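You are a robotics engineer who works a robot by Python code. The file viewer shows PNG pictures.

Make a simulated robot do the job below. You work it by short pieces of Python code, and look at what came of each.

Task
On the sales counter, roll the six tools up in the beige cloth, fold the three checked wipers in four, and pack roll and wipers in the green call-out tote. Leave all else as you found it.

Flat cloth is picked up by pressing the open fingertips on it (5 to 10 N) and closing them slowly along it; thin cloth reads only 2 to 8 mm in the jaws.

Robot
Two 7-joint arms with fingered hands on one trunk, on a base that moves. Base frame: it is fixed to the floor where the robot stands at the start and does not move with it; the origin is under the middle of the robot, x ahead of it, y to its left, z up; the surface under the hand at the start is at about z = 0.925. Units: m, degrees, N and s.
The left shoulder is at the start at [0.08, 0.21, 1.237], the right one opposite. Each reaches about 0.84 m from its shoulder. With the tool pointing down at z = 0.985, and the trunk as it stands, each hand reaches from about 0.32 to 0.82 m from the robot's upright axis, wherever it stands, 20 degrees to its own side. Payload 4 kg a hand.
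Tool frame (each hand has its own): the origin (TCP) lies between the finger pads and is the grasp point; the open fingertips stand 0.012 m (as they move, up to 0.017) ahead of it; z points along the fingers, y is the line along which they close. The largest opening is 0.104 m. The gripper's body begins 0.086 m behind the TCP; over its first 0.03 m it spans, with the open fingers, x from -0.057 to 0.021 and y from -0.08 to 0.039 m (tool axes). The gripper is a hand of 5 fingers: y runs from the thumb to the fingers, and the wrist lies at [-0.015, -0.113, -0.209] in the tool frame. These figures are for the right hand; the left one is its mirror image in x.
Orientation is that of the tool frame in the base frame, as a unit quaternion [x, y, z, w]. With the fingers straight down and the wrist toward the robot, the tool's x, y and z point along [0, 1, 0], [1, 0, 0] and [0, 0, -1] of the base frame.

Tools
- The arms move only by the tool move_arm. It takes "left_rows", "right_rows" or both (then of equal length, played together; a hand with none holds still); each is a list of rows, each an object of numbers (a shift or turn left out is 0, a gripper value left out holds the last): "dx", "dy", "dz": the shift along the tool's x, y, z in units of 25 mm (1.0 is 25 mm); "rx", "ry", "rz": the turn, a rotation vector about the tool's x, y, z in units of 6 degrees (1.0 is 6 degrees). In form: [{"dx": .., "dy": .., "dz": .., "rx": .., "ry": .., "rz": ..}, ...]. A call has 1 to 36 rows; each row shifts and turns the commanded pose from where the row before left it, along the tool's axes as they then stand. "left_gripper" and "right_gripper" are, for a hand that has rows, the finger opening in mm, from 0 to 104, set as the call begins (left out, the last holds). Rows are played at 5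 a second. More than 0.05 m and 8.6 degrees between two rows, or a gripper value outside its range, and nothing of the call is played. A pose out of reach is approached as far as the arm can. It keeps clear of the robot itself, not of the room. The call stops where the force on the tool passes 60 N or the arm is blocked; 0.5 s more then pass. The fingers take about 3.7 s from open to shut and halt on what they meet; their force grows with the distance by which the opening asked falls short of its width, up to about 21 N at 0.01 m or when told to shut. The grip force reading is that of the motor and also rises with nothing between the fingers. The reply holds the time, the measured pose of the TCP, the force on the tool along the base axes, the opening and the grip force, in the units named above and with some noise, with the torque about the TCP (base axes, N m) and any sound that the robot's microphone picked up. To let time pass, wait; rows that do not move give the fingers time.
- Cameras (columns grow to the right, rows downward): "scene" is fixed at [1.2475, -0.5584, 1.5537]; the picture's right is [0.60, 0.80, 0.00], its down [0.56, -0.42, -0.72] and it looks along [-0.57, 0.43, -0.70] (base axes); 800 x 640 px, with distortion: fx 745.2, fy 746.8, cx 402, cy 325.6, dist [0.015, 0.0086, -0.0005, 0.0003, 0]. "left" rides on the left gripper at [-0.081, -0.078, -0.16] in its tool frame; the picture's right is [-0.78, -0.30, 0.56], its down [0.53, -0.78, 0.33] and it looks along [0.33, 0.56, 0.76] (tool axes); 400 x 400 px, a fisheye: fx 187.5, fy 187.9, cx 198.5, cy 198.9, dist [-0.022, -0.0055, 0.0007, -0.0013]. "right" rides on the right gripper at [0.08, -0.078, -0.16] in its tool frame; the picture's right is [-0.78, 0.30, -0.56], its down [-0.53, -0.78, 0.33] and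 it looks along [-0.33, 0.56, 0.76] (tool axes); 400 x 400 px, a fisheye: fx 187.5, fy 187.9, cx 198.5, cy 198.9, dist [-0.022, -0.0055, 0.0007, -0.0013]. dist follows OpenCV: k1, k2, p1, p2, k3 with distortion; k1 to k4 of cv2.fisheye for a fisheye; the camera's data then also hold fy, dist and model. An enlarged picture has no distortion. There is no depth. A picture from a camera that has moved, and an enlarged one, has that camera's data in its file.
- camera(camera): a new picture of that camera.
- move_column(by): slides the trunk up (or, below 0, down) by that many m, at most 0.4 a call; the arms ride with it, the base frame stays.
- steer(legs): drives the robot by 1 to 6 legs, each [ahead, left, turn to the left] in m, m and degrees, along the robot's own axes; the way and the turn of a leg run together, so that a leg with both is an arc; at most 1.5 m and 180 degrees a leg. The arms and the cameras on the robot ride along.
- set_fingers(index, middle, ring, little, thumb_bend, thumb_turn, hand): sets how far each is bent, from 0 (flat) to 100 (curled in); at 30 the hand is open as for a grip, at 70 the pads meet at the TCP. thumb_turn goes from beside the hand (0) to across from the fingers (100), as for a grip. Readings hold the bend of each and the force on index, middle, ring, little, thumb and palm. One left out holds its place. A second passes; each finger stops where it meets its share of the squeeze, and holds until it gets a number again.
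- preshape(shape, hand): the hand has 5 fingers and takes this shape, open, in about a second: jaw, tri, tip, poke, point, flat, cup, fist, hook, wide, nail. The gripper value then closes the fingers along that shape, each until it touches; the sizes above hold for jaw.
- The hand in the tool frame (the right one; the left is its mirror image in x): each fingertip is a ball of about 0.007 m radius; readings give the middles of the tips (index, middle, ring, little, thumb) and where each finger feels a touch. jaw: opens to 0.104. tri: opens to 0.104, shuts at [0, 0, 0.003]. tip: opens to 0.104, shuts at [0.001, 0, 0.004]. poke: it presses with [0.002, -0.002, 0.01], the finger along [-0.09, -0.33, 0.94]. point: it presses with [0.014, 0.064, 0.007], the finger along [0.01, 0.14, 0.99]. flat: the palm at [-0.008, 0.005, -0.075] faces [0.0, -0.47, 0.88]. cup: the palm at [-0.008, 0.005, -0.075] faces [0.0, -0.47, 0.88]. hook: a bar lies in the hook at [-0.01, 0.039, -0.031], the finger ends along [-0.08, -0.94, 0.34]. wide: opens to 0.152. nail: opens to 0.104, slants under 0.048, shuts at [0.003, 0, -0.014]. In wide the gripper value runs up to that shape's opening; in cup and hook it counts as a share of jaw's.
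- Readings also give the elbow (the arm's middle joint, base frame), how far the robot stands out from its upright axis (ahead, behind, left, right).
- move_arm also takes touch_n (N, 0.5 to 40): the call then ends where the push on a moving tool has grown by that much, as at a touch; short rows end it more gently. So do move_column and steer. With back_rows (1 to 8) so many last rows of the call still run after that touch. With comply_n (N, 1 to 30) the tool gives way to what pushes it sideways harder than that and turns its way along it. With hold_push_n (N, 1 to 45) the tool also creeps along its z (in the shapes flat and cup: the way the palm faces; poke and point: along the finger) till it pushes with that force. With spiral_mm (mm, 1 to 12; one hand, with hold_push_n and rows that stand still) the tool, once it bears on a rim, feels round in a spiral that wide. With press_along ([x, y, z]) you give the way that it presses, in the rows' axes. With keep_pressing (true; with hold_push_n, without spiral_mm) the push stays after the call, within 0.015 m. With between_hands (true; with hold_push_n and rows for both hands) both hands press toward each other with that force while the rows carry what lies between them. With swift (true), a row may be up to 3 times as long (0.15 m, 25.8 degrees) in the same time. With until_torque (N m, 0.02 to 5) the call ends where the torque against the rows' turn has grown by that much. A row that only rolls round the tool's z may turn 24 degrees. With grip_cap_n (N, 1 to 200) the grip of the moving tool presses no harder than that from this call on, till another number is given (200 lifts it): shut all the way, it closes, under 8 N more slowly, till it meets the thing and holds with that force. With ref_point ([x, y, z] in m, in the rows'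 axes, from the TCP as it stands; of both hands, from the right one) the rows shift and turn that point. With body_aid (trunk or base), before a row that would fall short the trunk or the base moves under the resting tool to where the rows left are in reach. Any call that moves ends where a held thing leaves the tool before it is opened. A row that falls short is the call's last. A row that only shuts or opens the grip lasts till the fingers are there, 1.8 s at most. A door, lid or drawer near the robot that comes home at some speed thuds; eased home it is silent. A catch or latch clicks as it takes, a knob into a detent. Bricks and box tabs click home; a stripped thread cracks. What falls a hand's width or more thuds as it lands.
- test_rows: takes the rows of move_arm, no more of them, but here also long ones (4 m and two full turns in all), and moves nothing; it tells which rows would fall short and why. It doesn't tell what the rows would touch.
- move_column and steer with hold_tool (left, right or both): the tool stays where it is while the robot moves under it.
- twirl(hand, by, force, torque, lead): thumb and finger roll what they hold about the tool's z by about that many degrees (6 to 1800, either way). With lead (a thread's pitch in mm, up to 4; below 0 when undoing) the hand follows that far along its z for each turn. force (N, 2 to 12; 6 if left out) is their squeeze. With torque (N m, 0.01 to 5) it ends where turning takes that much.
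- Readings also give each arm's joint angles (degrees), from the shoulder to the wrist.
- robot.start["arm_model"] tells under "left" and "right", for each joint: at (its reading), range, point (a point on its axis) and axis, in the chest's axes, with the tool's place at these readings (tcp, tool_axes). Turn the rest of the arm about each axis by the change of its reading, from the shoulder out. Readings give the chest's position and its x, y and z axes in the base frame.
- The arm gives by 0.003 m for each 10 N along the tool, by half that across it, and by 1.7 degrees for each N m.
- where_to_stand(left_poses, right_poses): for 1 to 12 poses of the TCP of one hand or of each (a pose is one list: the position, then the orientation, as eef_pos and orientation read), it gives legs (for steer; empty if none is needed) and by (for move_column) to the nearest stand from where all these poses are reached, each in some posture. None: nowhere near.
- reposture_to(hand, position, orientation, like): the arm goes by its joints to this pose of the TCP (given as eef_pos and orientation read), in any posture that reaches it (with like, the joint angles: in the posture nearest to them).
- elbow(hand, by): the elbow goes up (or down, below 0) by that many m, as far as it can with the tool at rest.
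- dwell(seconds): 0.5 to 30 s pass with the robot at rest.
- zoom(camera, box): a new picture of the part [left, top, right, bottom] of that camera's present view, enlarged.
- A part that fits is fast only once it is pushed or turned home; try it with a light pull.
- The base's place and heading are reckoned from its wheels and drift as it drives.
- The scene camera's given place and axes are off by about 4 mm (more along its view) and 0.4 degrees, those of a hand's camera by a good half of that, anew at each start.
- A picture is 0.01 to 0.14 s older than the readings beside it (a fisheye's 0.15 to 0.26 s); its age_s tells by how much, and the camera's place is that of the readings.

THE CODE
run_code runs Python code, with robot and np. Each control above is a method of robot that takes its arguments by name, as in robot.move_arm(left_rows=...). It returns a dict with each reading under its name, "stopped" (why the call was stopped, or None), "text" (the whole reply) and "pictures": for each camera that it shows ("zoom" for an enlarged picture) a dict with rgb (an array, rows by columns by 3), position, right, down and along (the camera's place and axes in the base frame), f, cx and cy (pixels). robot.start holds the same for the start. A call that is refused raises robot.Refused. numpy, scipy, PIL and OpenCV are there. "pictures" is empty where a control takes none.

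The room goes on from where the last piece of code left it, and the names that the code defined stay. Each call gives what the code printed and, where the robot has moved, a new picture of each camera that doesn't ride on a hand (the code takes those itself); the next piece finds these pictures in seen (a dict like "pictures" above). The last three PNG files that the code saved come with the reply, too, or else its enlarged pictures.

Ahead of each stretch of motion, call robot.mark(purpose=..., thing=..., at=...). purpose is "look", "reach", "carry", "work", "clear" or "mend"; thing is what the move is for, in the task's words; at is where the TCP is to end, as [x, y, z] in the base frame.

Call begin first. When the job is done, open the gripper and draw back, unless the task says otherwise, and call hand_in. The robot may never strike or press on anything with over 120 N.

Request:
begin()

```text
The code runs in /workdir/runs/start0.
time_s: 0.0
left_eef_pos: [0.5366, 0.0643, 1.0671]
left_orientation: [0.707, 0.707, 0.0, 0.0]
left_contact_force: [0.0, 0.0, 0.0]
left_moment: [0.0, 0.0, 0.0]
left_opening: 0.1036
left_gripper_force: 0.1
left_shape: jaw
left_bend: [30.0, 30.0, 30.0, 30.0, 30.0, 97.0]
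left_finger forces: [0.0, 0.1, 0.0, 0.0, 0.0, 0.1]
left_fingertips: [[-0.0059, 0.0586, 0.0032], [0.0106, 0.0599, 0.0043], [0.0281, 0.0608, -0.0006], [0.0431, 0.0563, -0.0187], [0.0003, -0.0587, 0.0024]]
left_joint angles: [-50.2, 56.4, 40.5, 97.3, -40.6, -98.0, -10.1]
left_elbow: [0.225, 0.016, 1.058]
right_eef_pos: [0.3861, -0.3552, 1.0362]
right_orientation: [0.706, 0.708, -0.001, -0.001]
right_contact_force: [0.0, 0.0, 0.0]
right_moment: [0.0, 0.0, 0.0]
right_opening: 0.1036
right_gripper_force: 0.1
right_shape: jaw
right_bend: [30.0, 30.0, 30.0, 30.0, 30.0, 97.0]
right_finger forces: [0.0, 0.0, 0.1, 0.1, 0.0, 0.0]
right_fingertips: [[0.0055, 0.0578, 0.003], [-0.0105, 0.0591, 0.0035], [-0.028, 0.0595, 0.0006], [-0.0437, 0.0572, -0.0188], [0.0007, -0.0585, 0.0019]]
right_joint angles: [60.6, 32.8, -23.7, 123.6, 37.7, -115.2, -8.5]
right_elbow: [0.145, -0.342, 0.975]
trunk travel left (down, up): [-0.612, 0.228]
robot x, y, heading: [0.0006, 0.0, -0.2]
stands out: [0.61, 0.27, 0.3, 0.42]
chest position: [0.0027, -0.0015, 1.237]
chest axes: [[1.0, 0.0, -0.0022], [0.0, 1.0, 0.0012], [0.0022, -0.0012, 1.0]]
at 0 s; pictures: scene
```

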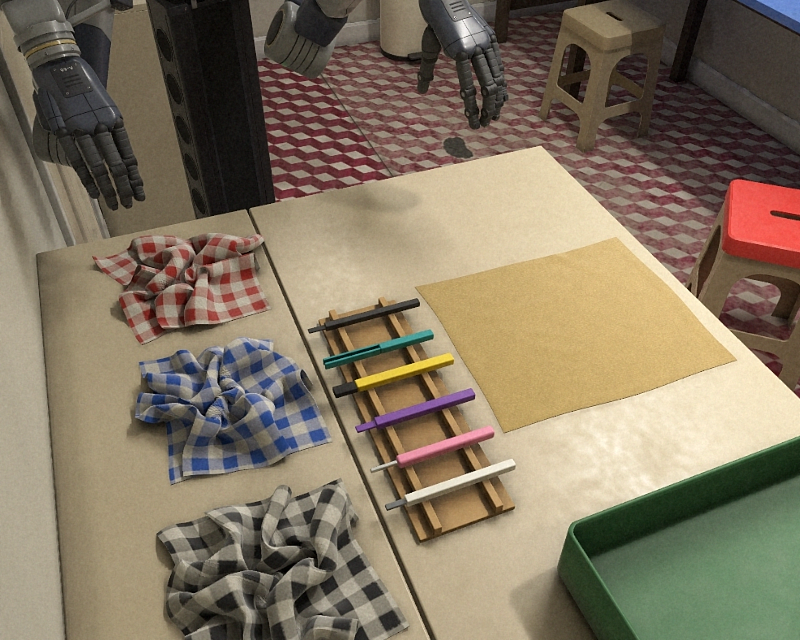

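```python
import numpy as np, json, os
from PIL import Image
print(robot.start.keys())
for k,v in robot.start.items():
    if k not in ('pictures','text'): print(k, v)
p=robot.start['pictures']['scene']
print({k:v for k,v in p.items() if k!='rgb'})
for c in ['left','right']:
    r=robot.camera(camera=c)
    q=r['pictures'][c]
    print({k:v for k,v in q.items() if k!='rgb'})
    Image.fromarray(q['rgb']).resize((800,800),Image.LANCZOS).save(f'{c}.png')
print(os.getcwd(), os.listdir('.'))
```

```text
dict_keys(['stopped', 'text', 'time_s', 'left_eef_pos', 'left_orientation', 'left_contact_force', 'left_moment', 'left_opening', 'left_gripper_force', 'left_shape', 'left_bend', 'left_finger forces', 'left_fingertips', 'left_joint angles', 'left_elbow', 'right_eef_pos', 'right_orientation', 'right_contact_force', 'right_moment', 'right_opening', 'right_gripper_force', 'right_shape', 'right_bend', 'right_finger forces', 'right_fingertips', 'right_joint angles', 'right_elbow', 'trunk travel left (down, up)', 'robot x, y, heading', 'stands out', 'chest position', 'chest axes', 'pictures', 'arm_model'])
stopped None
time_s 0.0
left_eef_pos [0.5366, 0.0643, 1.0671]
left_orientation [0.707, 0.707, 0.0, 0.0]
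left_contact_force [0.0, 0.0, 0.0]
left_moment [0.0, 0.0, 0.0]
left_opening 0.1036
left_gripper_force 0.1
left_shape jaw
left_bend [30.0, 30.0, 30.0, 30.0, 30.0, 97.0]
left_finger forces [0.0, 0.1, 0.0, 0.0, 0.0, 0.1]
left_fingertips [[-0.0059, 0.0586, 0.0032], [0.0106, 0.0599, 0.0043], [0.0281, 0.0608, -0.0006], [0.0431, 0.0563, -0.0187], [0.0003, -0.0587, 0.0024]]
left_joint angles [-50.2, 56.4, 40.5, 97.3, -40.6, -98.0, -10.1]
left_elbow [0.225, 0.016, 1.058]
right_eef_pos [0.3861, -0.3552, 1.0362]
right_orientation [0.706, 0.708, -0.001, -0.001]
right_contact_force [0.0, 0.0, 0.0]
right_moment [0.0, 0.0, 0.0]
right_opening 0.1036
right_gripper_force 0.1
right_shape jaw
right_bend [30.0, 30.0, 30.0, 30.0, 30.0, 97.0]
right_finger forces [0.0, 0.0, 0.1, 0.1, 0.0, 0.0]
right_fingertips [[0.0055, 0.0578, 0.003], [-0.0105, 0.0591, 0.0035], [-0.028, 0.0595, 0.0006], [-0.0437, 0.0572, -0.0188], [0.0007, -0.0585, 0.0019]]
right_joint angles [60.6, 32.8, -23.7, 123.6, 37.7, -115.2, -8.5]
right_elbow [0.145, -0.342, 0.975]
trunk travel left (down, up) [-0.612, 0.228]
robot x, y, heading [0.0006, 0.0, -0.2]
stands out [0.61, 0.27, 0.3, 0.42]
chest position [0.0027, -0.0015, 1.237]
chest axes [[1.0, 0.0, -0.0022], [0.0, 1.0, 0.0012], [0.0022, -0.0012, 1.0]]
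arm_model {'left': {'at': [-50.19, 56.41, 40.54, 97.3, -40.61, -97.95, -10.08], 'range': [[-107.0, 107.0], [-66.0, 124.0], [-147.0, 147.0], [2.0, 147.0], [-164.0, 164.0], [-115.0, 115.0], [-172.0, 172.0]], 'point': [[0.0771, 0.2116, 0.07], [0.0773, 0.2115, 0.0], [0.1254, 0.1539, -0.0496], [0.2223, 0.0175, -0.178], [0.2763, 0.0467, -0.1016], [0.4176, 0.0824, 0.0412], [0.4599, 0.0822, -0.0146]], 'axis': [[-0.0022, 0.0012, 1.0], [-0.7681, -0.6403, -0.0009], [-0.5346, 0.6406, 0.5512], [-0.3547, -0.7621, 0.5416], [-0.6929, -0.1747, -0.6996], [0.1394, -0.9844, 0.1078], [-0.6048, 0.0015, 0.7964]], 'slides': [False, False, False, False, False, False, False], 'tcp': [0.5319, 0.0669, -0.1676], 'tool_axes': [[0.0, 1.0, -0.002], [1.0, 0.0, 0.0038], [0.0038, -0.002, -1.0]]}, 'right': {'at': [60.6, 32.78, -23.71, 123.59, 37.74, -115.18, -8.54], 'range': [[-107.0, 107.0], [-66.0, 124.0], [-147.0, 147.0], [2.0, 147.0], [-164.0, 164.0], [-115.0, 115.0], [-172.0, 172.0]], 'point': [[0.0771, -0.2084, 0.0705], [0.0773, -0.2085, 0.0005], [0.1013, -0.251, -0.075], [0.143, -0.3408, -0.2613], [0.1744, -0.3404, -0.1684], [0.2678, -0.3674, 0.011], [0.31, -0.3674, -0.0449]], 'axis': [[0.0022, -0.0012, -1.0], [-0.8712, -0.4909, -0.0013], [0.2676, -0.4727, -0.8396], [-0.6323, -0.7437, 0.2172], [0.4575, -0.1322, 0.8793], [-0.1173, -0.9892, -0.0877], [0.6029, -0.0008, -0.7978]], 'slides': [False, False, False, False, False, False, False], 'tcp': [0.3815, -0.3526, -0.1981], 'tool_axes': [[-0.0012, 1.0, -0.0018], [1.0, 0.0012, 0.0014], [0.0014, -0.0018, -1.0]]}}
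{'position': array([ 1.2475, -0.5584,  1.5537]), 'right': array([0.6033, 0.7975, 0.    ]), 'down': array([ 0.555 , -0.4198, -0.7182]), 'along': array([-0.5727,  0.4333, -0.6959]), 'f': 745.2, 'cx': 402.0, 'cy': 325.6, 'fy': 746.8, 'dist': array([ 0.015 ,  0.0086, -0.0005,  0.0003,  0.    ]), 'model': 'radial', 'age_s': 0.032}
{'position': array([ 0.459 , -0.0149,  1.2265]), 'right': array([-0.2972, -0.7755, -0.557 ]), 'down': array([-0.7766,  0.5356, -0.3316]), 'along': array([ 0.5555,  0.334 , -0.7614]), 'f': 187.5, 'cx': 198.5, 'cy': 198.9, 'fy': 187.9, 'dist': array([-0.022 , -0.0055,  0.0007, -0.0013]), 'model': 'fisheye', 'age_s': 0.244}
{'position': array([ 0.3086, -0.2753,  1.1952]), 'right': array([ 0.2979, -0.7764,  0.5554]), 'down': array([-0.7778, -0.5347, -0.3303]), 'along': array([ 0.5534, -0.3335, -0.7632]), 'f': 187.5, 'cx': 198.5, 'cy': 198.9, 'fy': 187.9, 'dist': array([-0.022 , -0.0055,  0.0007, -0.0013]), 'model': 'fisheye', 'age_s': 0.215}
/workdir/runs/start0 ['now.json', '.link', '.new', '.mark', '.shown', 'printed.txt', 'left.png', 'pics', 'right.png']
at 0 s; pictures: left.png, right.png
```

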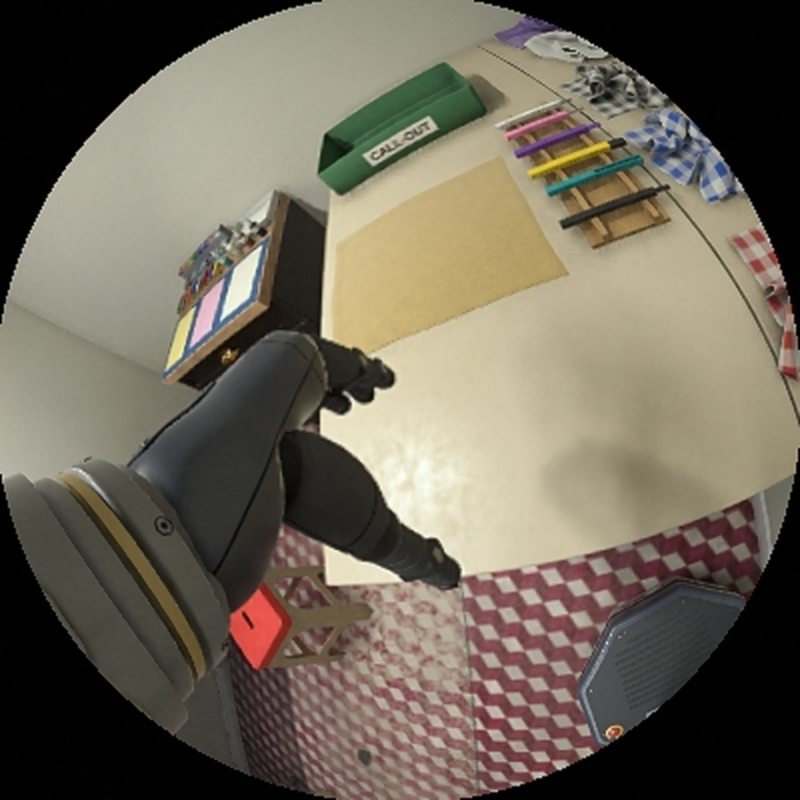

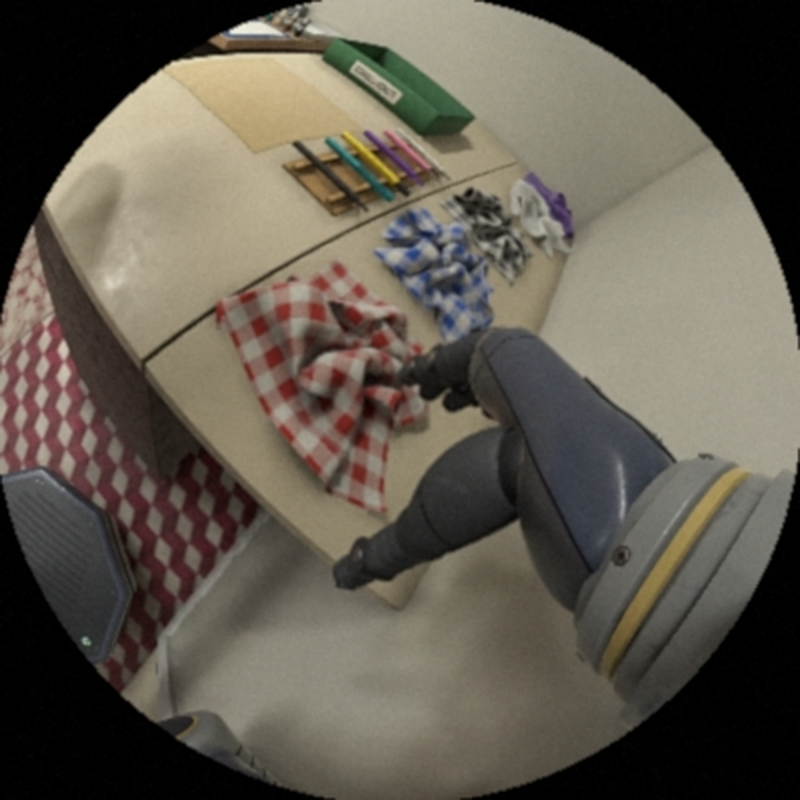

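```python
import cv2
from scipy.spatial.transform import Rotation as Rot
def proj(p,P):
    P=np.asarray(P,float); d=P-p['position']
    x=d@p['right']; y=d@p['down']; z=d@p['along']
    m=p.get('model'); fy=p.get('fy',p['f'])
    if m=='fisheye':
        r=np.hypot(x,y); th=np.arctan2(r,z); k=p['dist']
        td=th*(1+k[0]*th**2+k[1]*th**4+k[2]*th**6+k[3]*th**8)
        s=td/np.maximum(r,1e-9); u=x*s; v=y*s
        u=np.where(th>1.2,1e3,u)
    else:
        u=x/z; v=y/z
        if m=='radial':
            k=p['dist']; r2=u*u+v*v; g=1+k[0]*r2+k[1]*r2*r2+k[4]*r2**3
            u,v=u*g+2*k[2]*u*v+k[3]*(r2+2*u*u), v*g+k[2]*(r2+2*v*v)+2*k[3]*u*v
    return np.stack([u*p['f']+p['cx'],v*fy+p['cy']],-1)
def ray(p,uv):
    uv=np.asarray(uv,float); fy=p.get('fy',p['f']); m=p.get('model')
    a=(uv[0]-p['cx'])/p['f']; b=(uv[1]-p['cy'])/fy
    if m=='fisheye':
        td=np.hypot(a,b); k=p['dist']; th=td
        for _ in range(20): th=td/(1+k[0]*th**2+k[1]*th**4+k[2]*th**6+k[3]*th**8)
        s=np.sin(th)/max(td,1e-9); d=a*s*p['right']+b*s*p['down']+np.cos(th)*p['along']
    else:
        if m=='radial':
            K=np.eye(3); a,b=cv2.undistortPoints(np.array([[[a,b]]]),K,np.array(p['dist'])).ravel()
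        d=a*p['right']+b*p['down']+p['along']
    return d/np.linalg.norm(d)
def hit(p,uv,z=0.925):
    d=ray(p,uv); t=(z-p['position'][2])/d[2]; return p['position']+t*d
def tri(obs):
    A=np.zeros((3,3)); b=np.zeros(3)
    for p,uv in obs:
        d=ray(p,uv); M=np.eye(3)-np.outer(d,d); A+=M; b+=M@p['position']
    X=np.linalg.solve(A,b)
    return X,[float(np.linalg.norm(np.cross(X-p['position'],ray(p,uv)))) for p,uv in obs]
def top(p,x0,x1,y0,y1,z=0.925,s=1000,name=None,grid=0.05):
    # robot's view: x up, y left
    H=int(round((x1-x0)*s)); W=int(round((y1-y0)*s))
    X=x1-(np.arange(H)+.5)/s; Y=y1-(np.arange(W)+.5)/s
    XX,YY=np.meshgrid(X,Y,indexing='ij')
    uv=proj(p,np.stack([XX,YY,np.full_like(XX,z)],-1)).astype(np.float32)
    im=cv2.remap(p['rgb'],uv[...,0],uv[...,1],cv2.INTER_CUBIC)
    im=np.ascontiguousarray(im)
    if grid:
        ov=im.copy()
        for x in np.arange(np.ceil(x0/grid)*grid,x1,grid):
            r=int((x1-x)*s); cv2.line(ov,(0,r),(W,r),(0,255,255),1)
        for y in np.arange(np.ceil(y0/grid)*grid,y1,grid):
            c=int((y1-y)*s); cv2.line(ov,(c,0),(c,H),(0,255,255),1)
        im=cv2.addWeighted(im,0.7,ov,0.3,0)
        for x in np.arange(np.ceil(x0/grid)*grid,x1,grid):
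            r=int((x1-x)*s); cv2.putText(im,f'{x:.2f}',(2,r-2),0,0.4,(255,0,255),1)
        for y in np.arange(np.ceil(y0/grid)*grid,y1,grid):
            c=int((y1-y)*s); cv2.putText(im,f'{y:.2f}',(c+2,12),0,0.4,(255,0,255),1)
    if name: Image.fromarray(im).save(name)
    return im
S0=robot.start['pictures']['scene']
L0=robot.camera(camera='left')['pictures']['left']; R0=robot.camera(camera='right')['pictures']['right']
top(S0,0.25,1.35,-0.65,0.5,s=900,name='t_s.png')
top(L0,0.25,1.55,-0.65,0.5,s=800,name='t_l.png')
top(R0,0.25,1.55,-0.65,0.5,s=800,name='t_r.png')
```

```text
at 0 s; pictures: t_s.png, t_l.png, t_r.png
```

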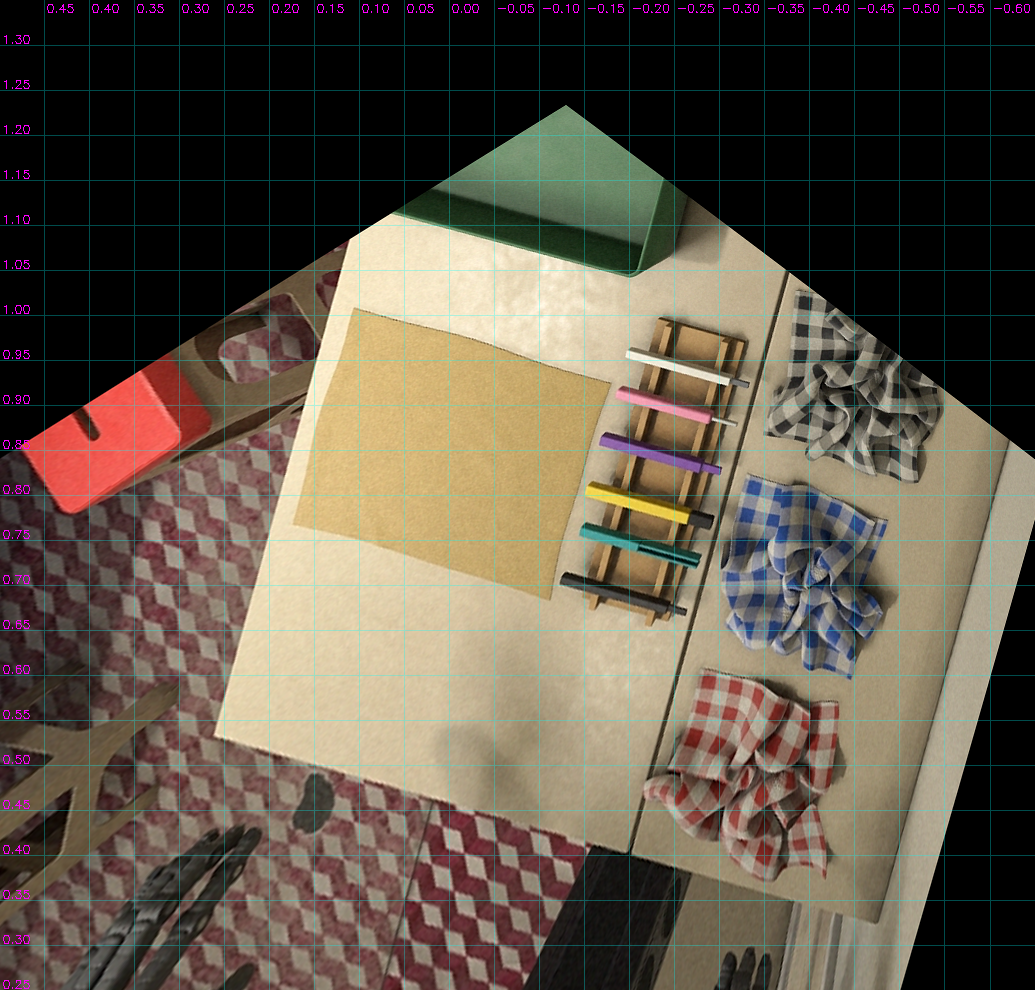

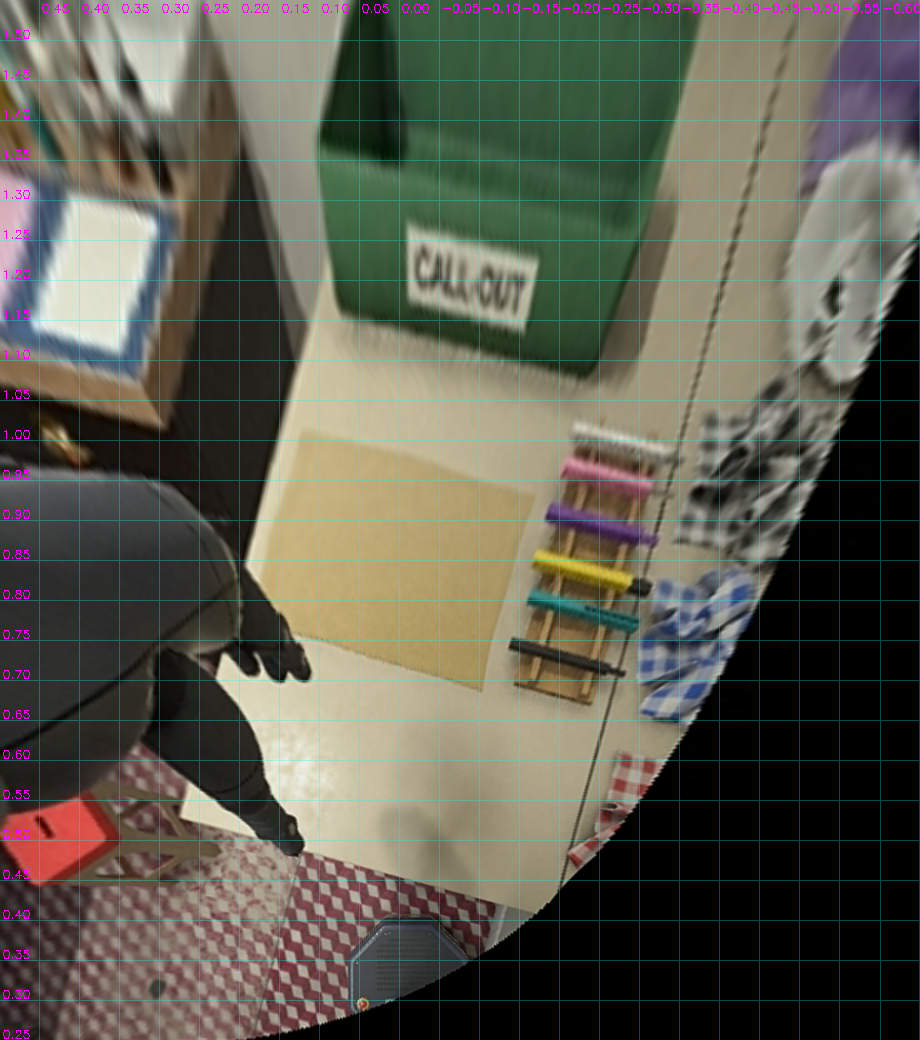

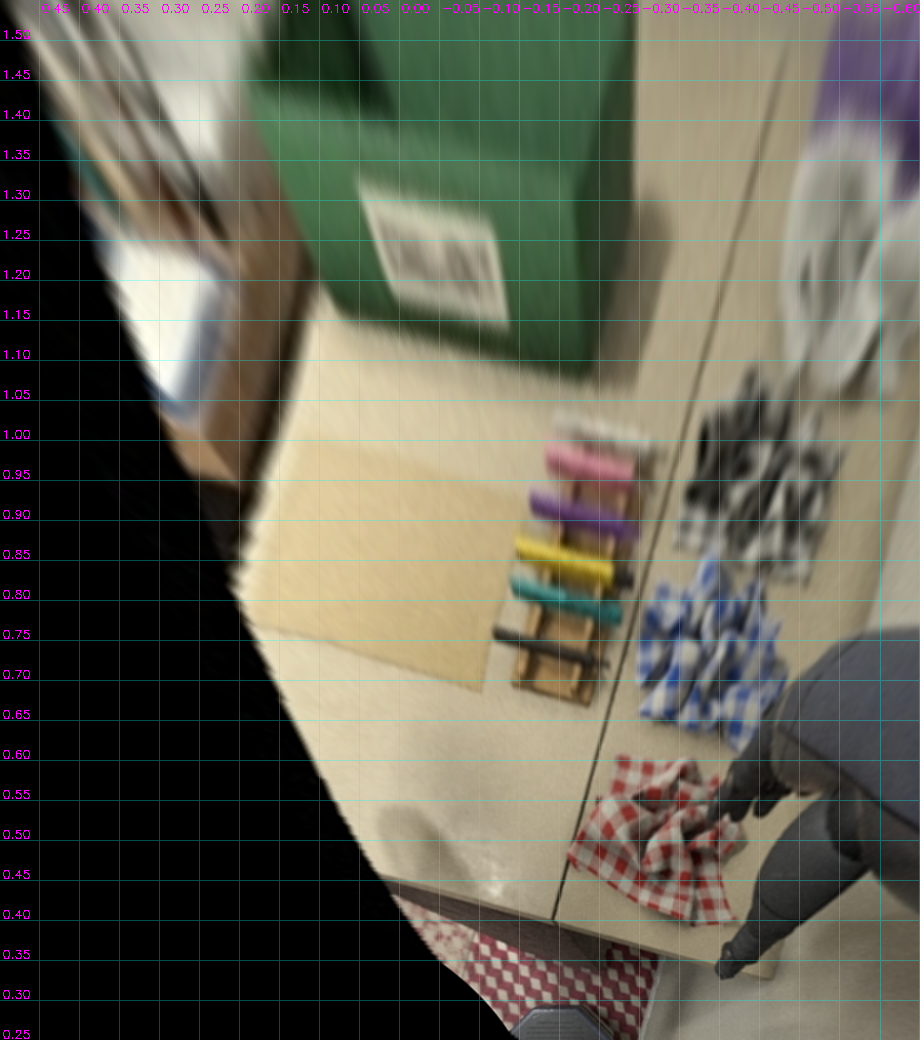

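```python
def zoom(cam,box,name=None):
    z=robot.zoom(camera=cam,box=list(box))['pictures']['zoom']
    if name: Image.fromarray(z['rgb']).save(name)
    return z
Z1=zoom('scene',[290,280,550,550],'z1.png')
Z2=zoom('scene',[80,210,340,490],'z2.png')
Z3=zoom('scene',[140,420,420,640],'z3.png')
print({k:(v if k!='rgb' else v.shape) for k,v in Z1.items()})
```

```text
{'position': array([ 1.2475, -0.5584,  1.5537]), 'right': array([0.6033, 0.7975, 0.    ]), 'down': array([ 0.555 , -0.4198, -0.7182]), 'along': array([-0.5727,  0.4333, -0.6959]), 'f': 1771.8, 'cx': 357.3, 'cy': 108.1, 'age_s': 0.032, 'rgb': (640, 800, 3)}
at 0 s; pictures: z1.png, z2.png, z3.png
```

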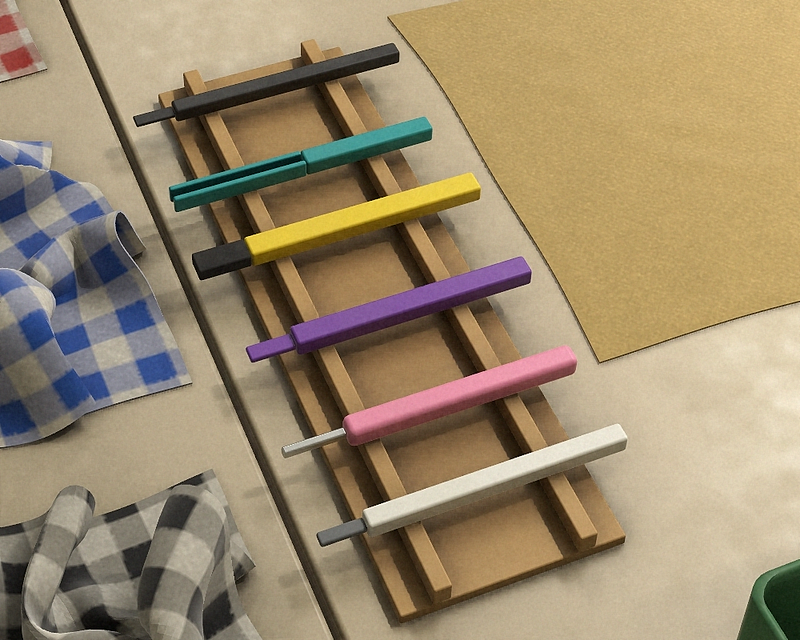

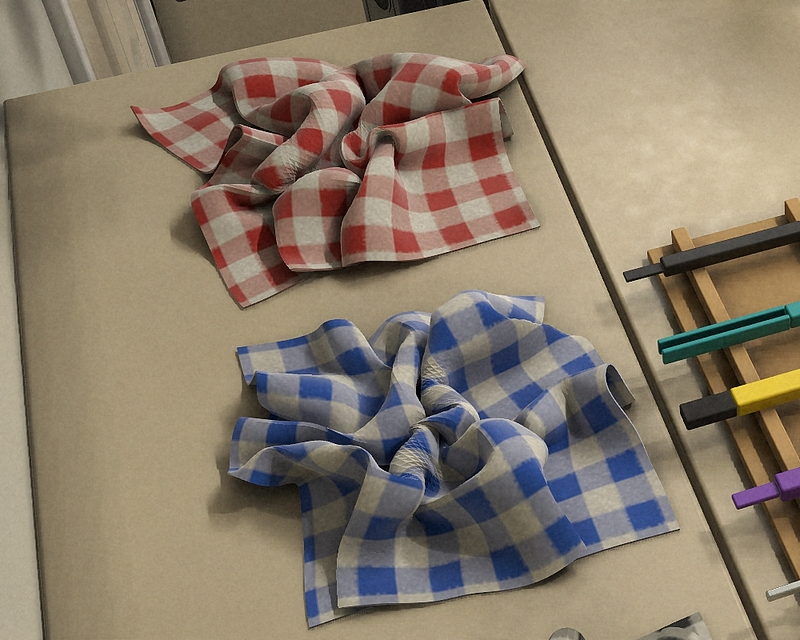

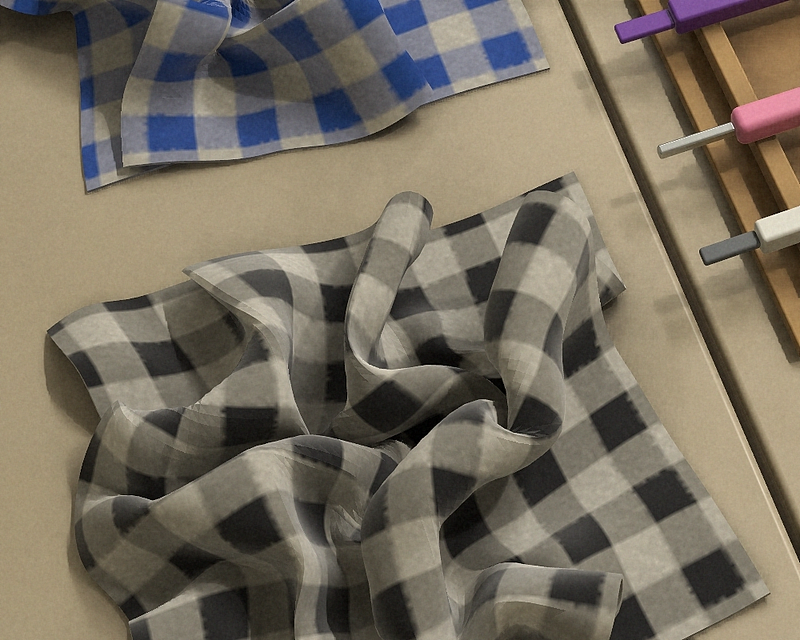

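```python
Zr=zoom('scene',[85,215,285,355],'z1.png')
Zb=zoom('scene',[130,330,340,490],'z2.png')
Zk=zoom('scene',[150,470,415,640],'z3.png')
```

```text
at 0 s; pictures: z1.png, z2.png, z3.png
```

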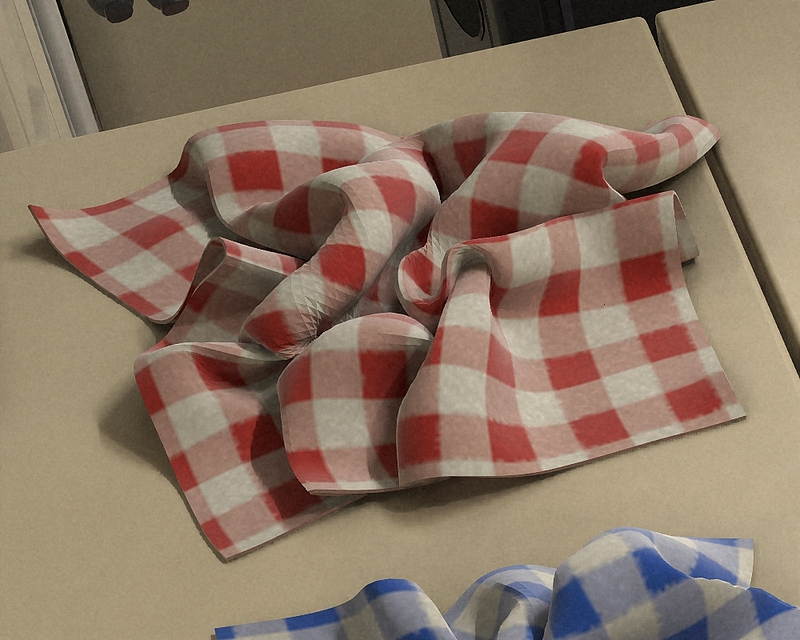

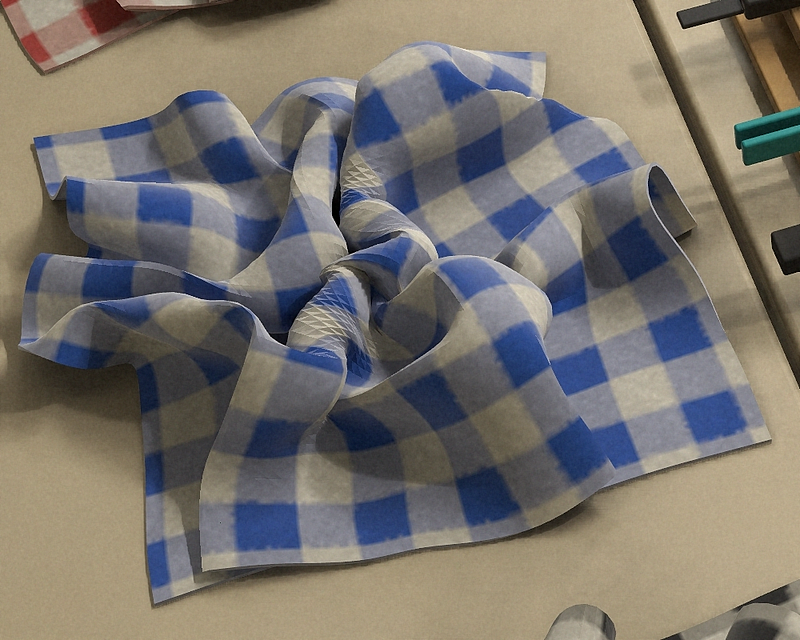

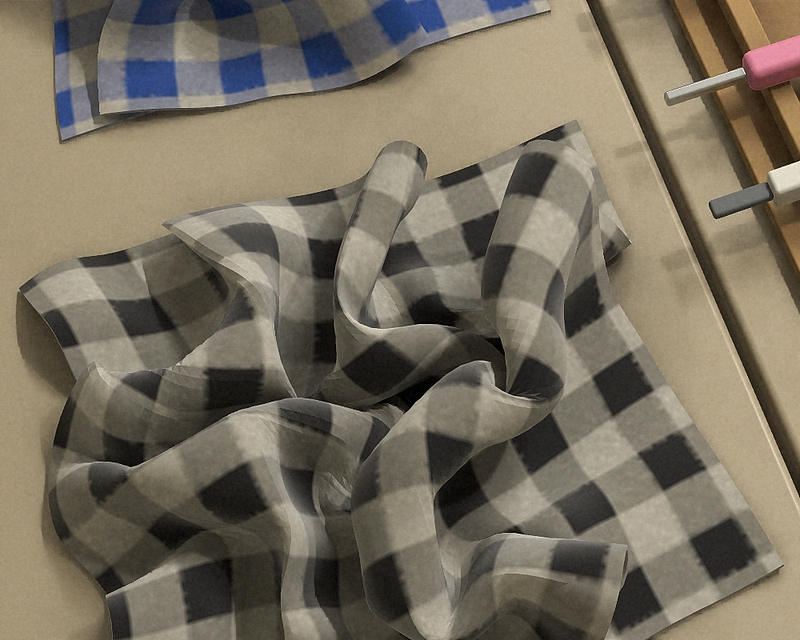

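```python
top(L0,-0.8,2.2,-0.8,2.0,z=0,s=300,name='t_l.png',grid=0.2)
top(S0,-1.5,1.5,-0.8,2.2,z=0,s=300,name='t_s.png',grid=0.2)
zz=zoom('left',[40,60,260,400],'z1.png')
print(hit(S0,(735,181),0.45),hit(S0,(720,255),0.45))
```

```text
[0.43335492 1.16168209 0.45      ] [0.60032872 0.86778833 0.45      ]
at 0 s; pictures: t_l.png, t_s.png, z1.png
```

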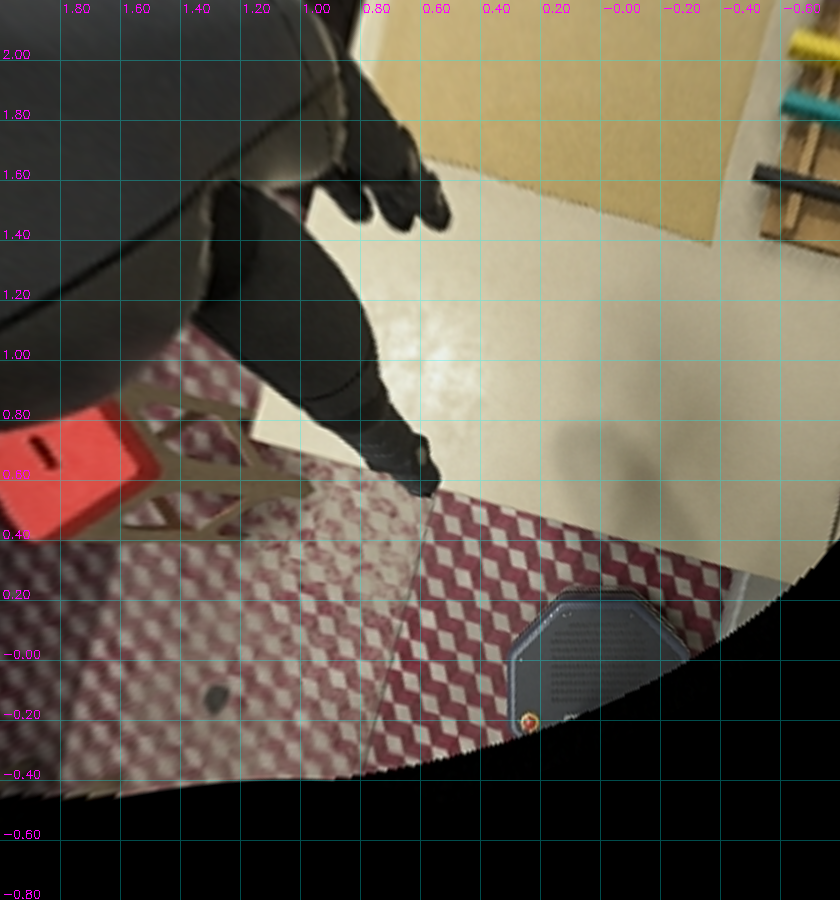

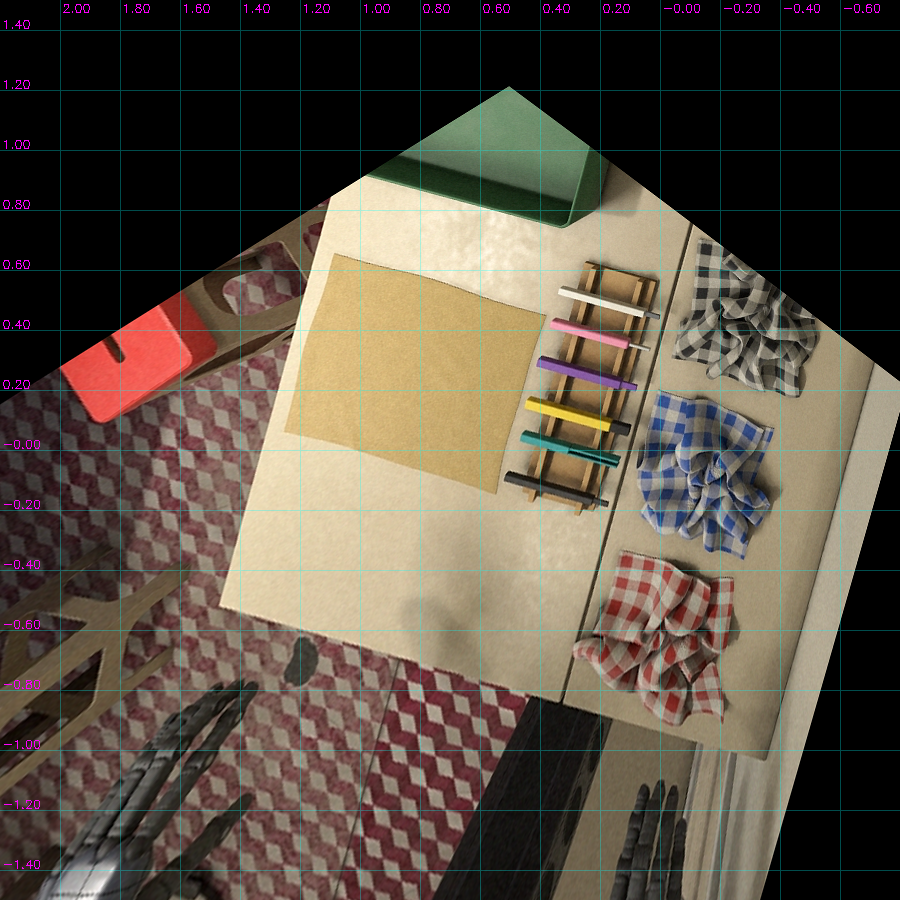

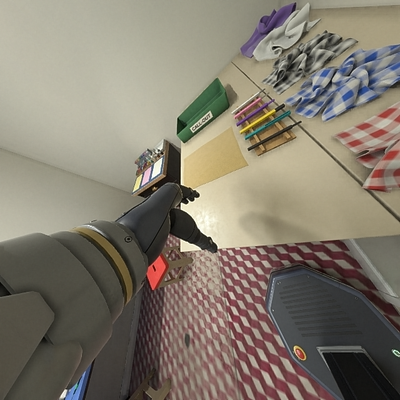

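```python
ZL1=zoom('left',[70,20,250,200],'z1.png')
ZL2=zoom('left',[230,10,370,150],'z2.png')
ZR1=zoom('right',[100,80,270,260],'z3.png')
for z in (ZL1,ZL2,ZR1): print({k:(v if k!='rgb' else v.shape) for k,v in z.items()})
for n in ['z1','z2','z3']:
    im=Image.open(n+'.png'); im.resize((im.width*2,im.height*2),Image.LANCZOS).save(n+'.png')
```

```text
{'position': array([ 0.459 , -0.0149,  1.2265]), 'right': array([-0.2972, -0.7755, -0.557 ]), 'down': array([-0.7766,  0.5356, -0.3316]), 'along': array([ 0.5555,  0.334 , -0.7614]), 'f': 154.1, 'cx': 330.1, 'cy': 330.1, 'age_s': 0.244, 'rgb': (400, 400, 3)}
{'position': array([ 0.459 , -0.0149,  1.2265]), 'right': array([-0.2972, -0.7755, -0.557 ]), 'down': array([-0.7766,  0.5356, -0.3316]), 'along': array([ 0.5555,  0.334 , -0.7614]), 'f': 203.0, 'cx': -35.6, 'cy': 435.2, 'age_s': 0.244, 'rgb': (400, 400, 3)}
{'position': array([ 0.3086, -0.2753,  1.1952]), 'right': array([ 0.2979, -0.7764,  0.5554]), 'down': array([-0.7778, -0.5347, -0.3303]), 'along': array([ 0.5534, -0.3335, -0.7632]), 'f': 324.4, 'cx': 236.9, 'cy': 277.0, 'age_s': 0.215, 'rgb': (400, 400, 3)}
at 0 s; pictures: z1.png, z2.png, z3.png
```

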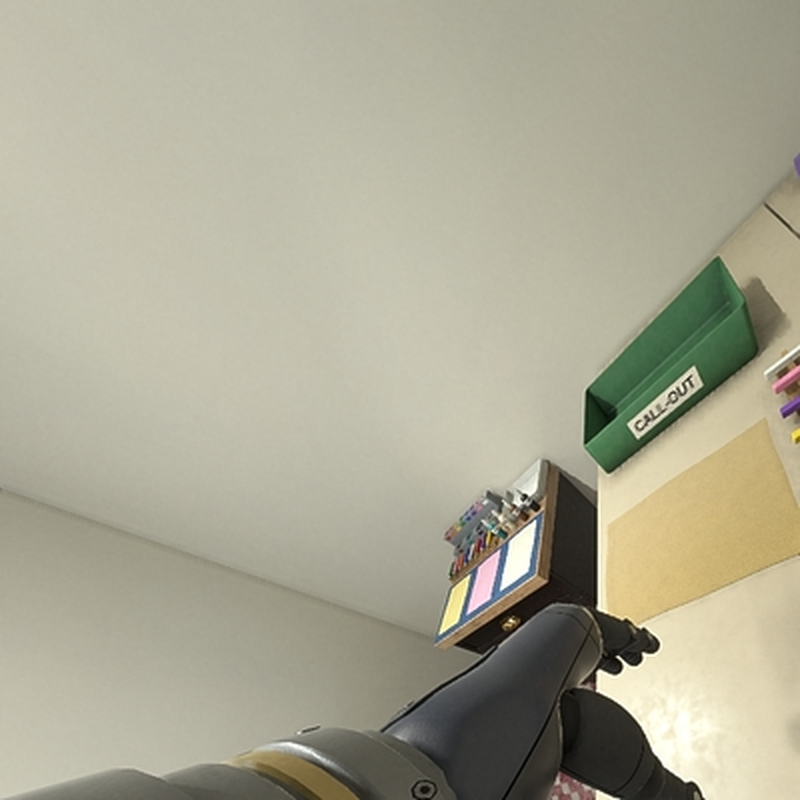

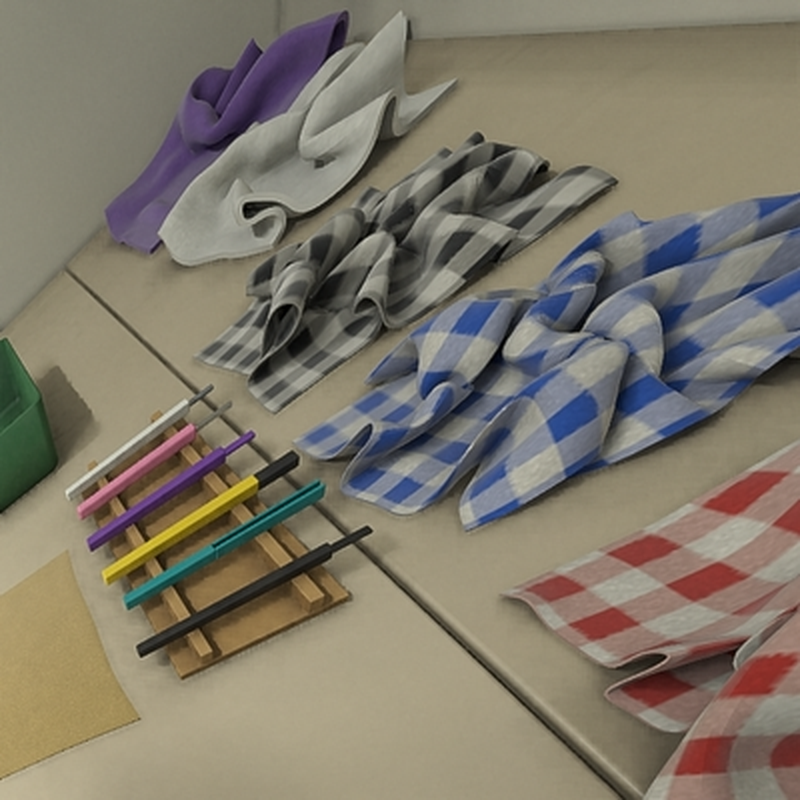

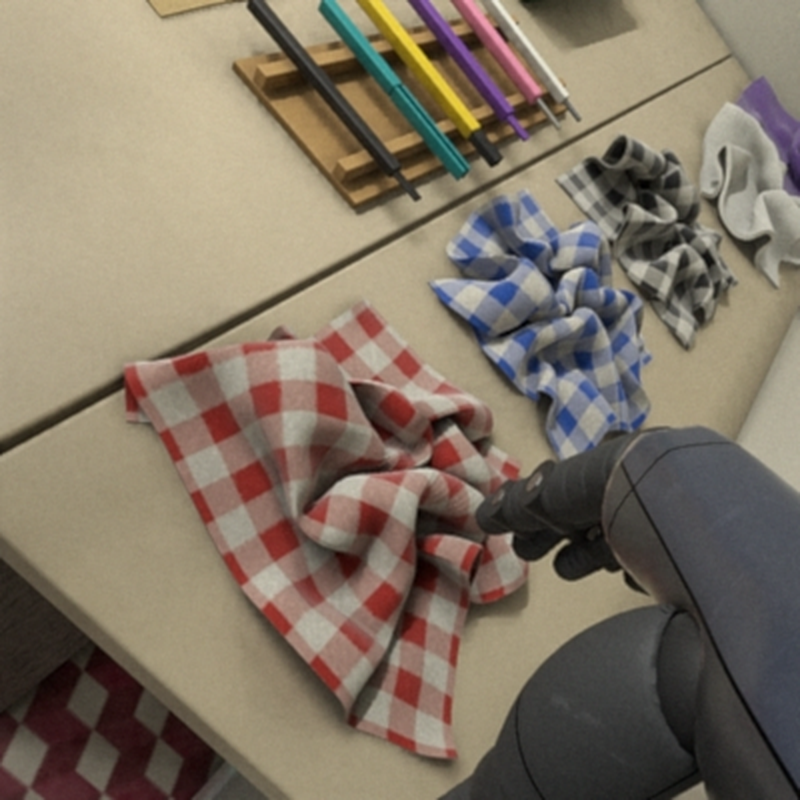

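```python
import time
def zoomat(cam,P,half,name=None,up=2,base=None):
    p=base if base is not None else robot.camera(camera=cam)['pictures'][cam]
    u,v=proj(p,P); H,W=p['rgb'].shape[:2]
    hx=half; hy=half*H/W
    box=[int(max(0,u-hx)),int(max(0,v-hy)),int(min(W,u+hx)),int(min(H,v+hy))]
    z=robot.zoom(camera=cam,box=box)['pictures']['zoom']
    z=dict(z)
    if cam!='scene' and up>1:
        z['rgb']=np.array(Image.fromarray(z['rgb']).resize((z['rgb'].shape[1]*up,z['rgb'].shape[0]*up),Image.LANCZOS))
        z['f']=z['f']*up; z['cx']=(z['cx']+.5)*up-.5; z['cy']=(z['cy']+.5)*up-.5
    if name: Image.fromarray(z['rgb']).save(name)
    return z
# counter edges from the scene picture
c1=hit(S0,(540.5,146.5)); c2=hit(S0,(37.5,253.5)); c3=hit(S0,(800,418)); s1=hit(S0,(248,209)); s2=hit(S0,(433,640))
print(c1,c2,c3,s1,s2)
print(np.degrees(np.arctan2(*(s2-s1)[1::-1])), np.degrees(np.arctan2(*(c1-c2)[1::-1]))-90)
A1=zoomat('left',[1.2,-0.1,0.97],50,'z1.png')
A2=zoomat('right',[1.2,-0.05,0.97],55,'z2.png')
A3=zoomat('left',[1.2,0.6,0.85],45,'z3.png')
```

```text
[0.53526058 0.25952051 0.925     ] [ 0.32494588 -0.47311999  0.925     ] [1.10010599 0.08693609 0.925     ] [ 0.40358111 -0.19865807  0.925     ] [ 1.04923177 -0.37561317  0.925     ]
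-15.326834536359646 -16.016866530694216
at 0 s; pictures: z1.png, z2.png, z3.png
```

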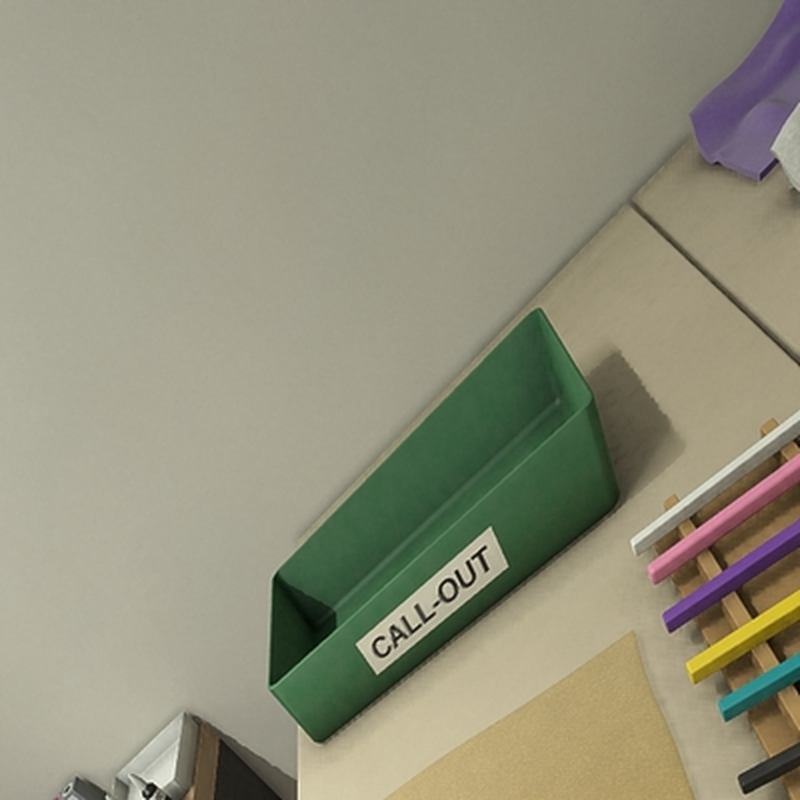

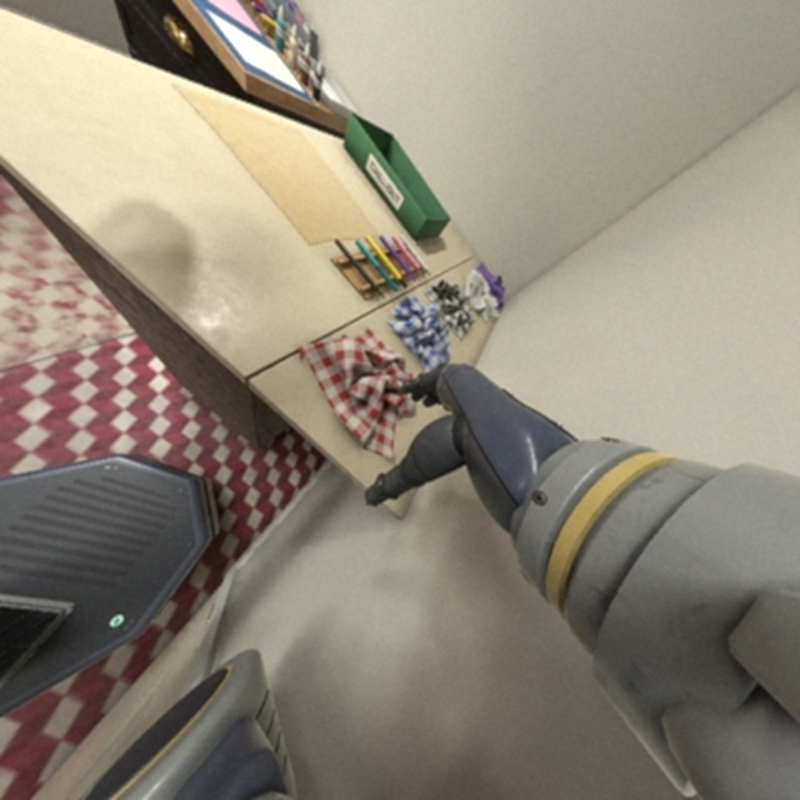

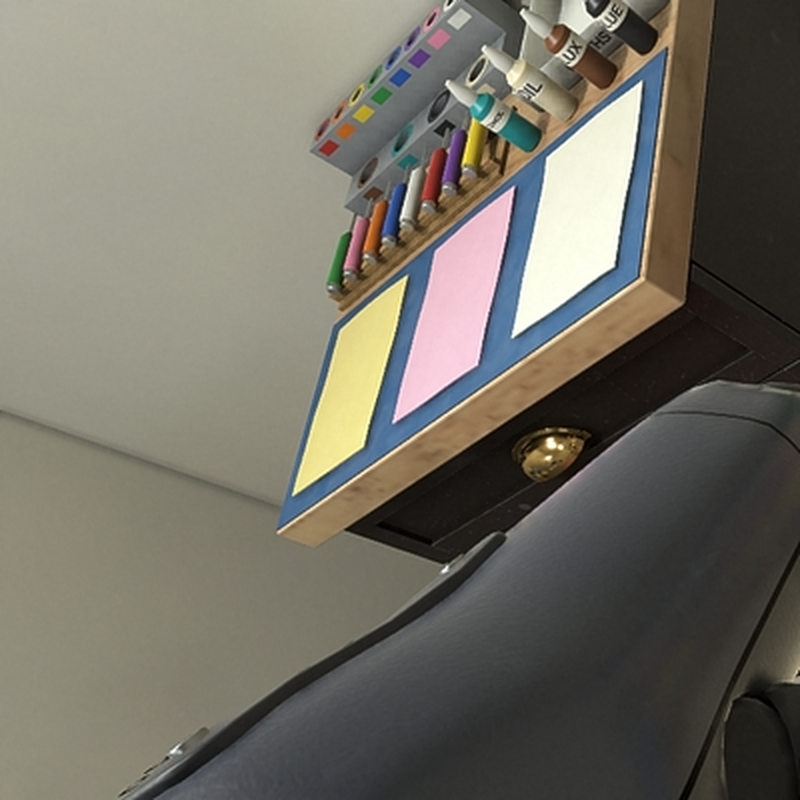

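```python
A4=zoomat('right',[1.1,0.4,0.92],22,'z1.png')
A5=zoomat('left',[0.6,1.1,0.2],35,'z2.png')
A6=zoom('scene',[640,160,800,420],'z3.png')
```

```text
at 0 s; pictures: z1.png, z2.png, z3.png
```

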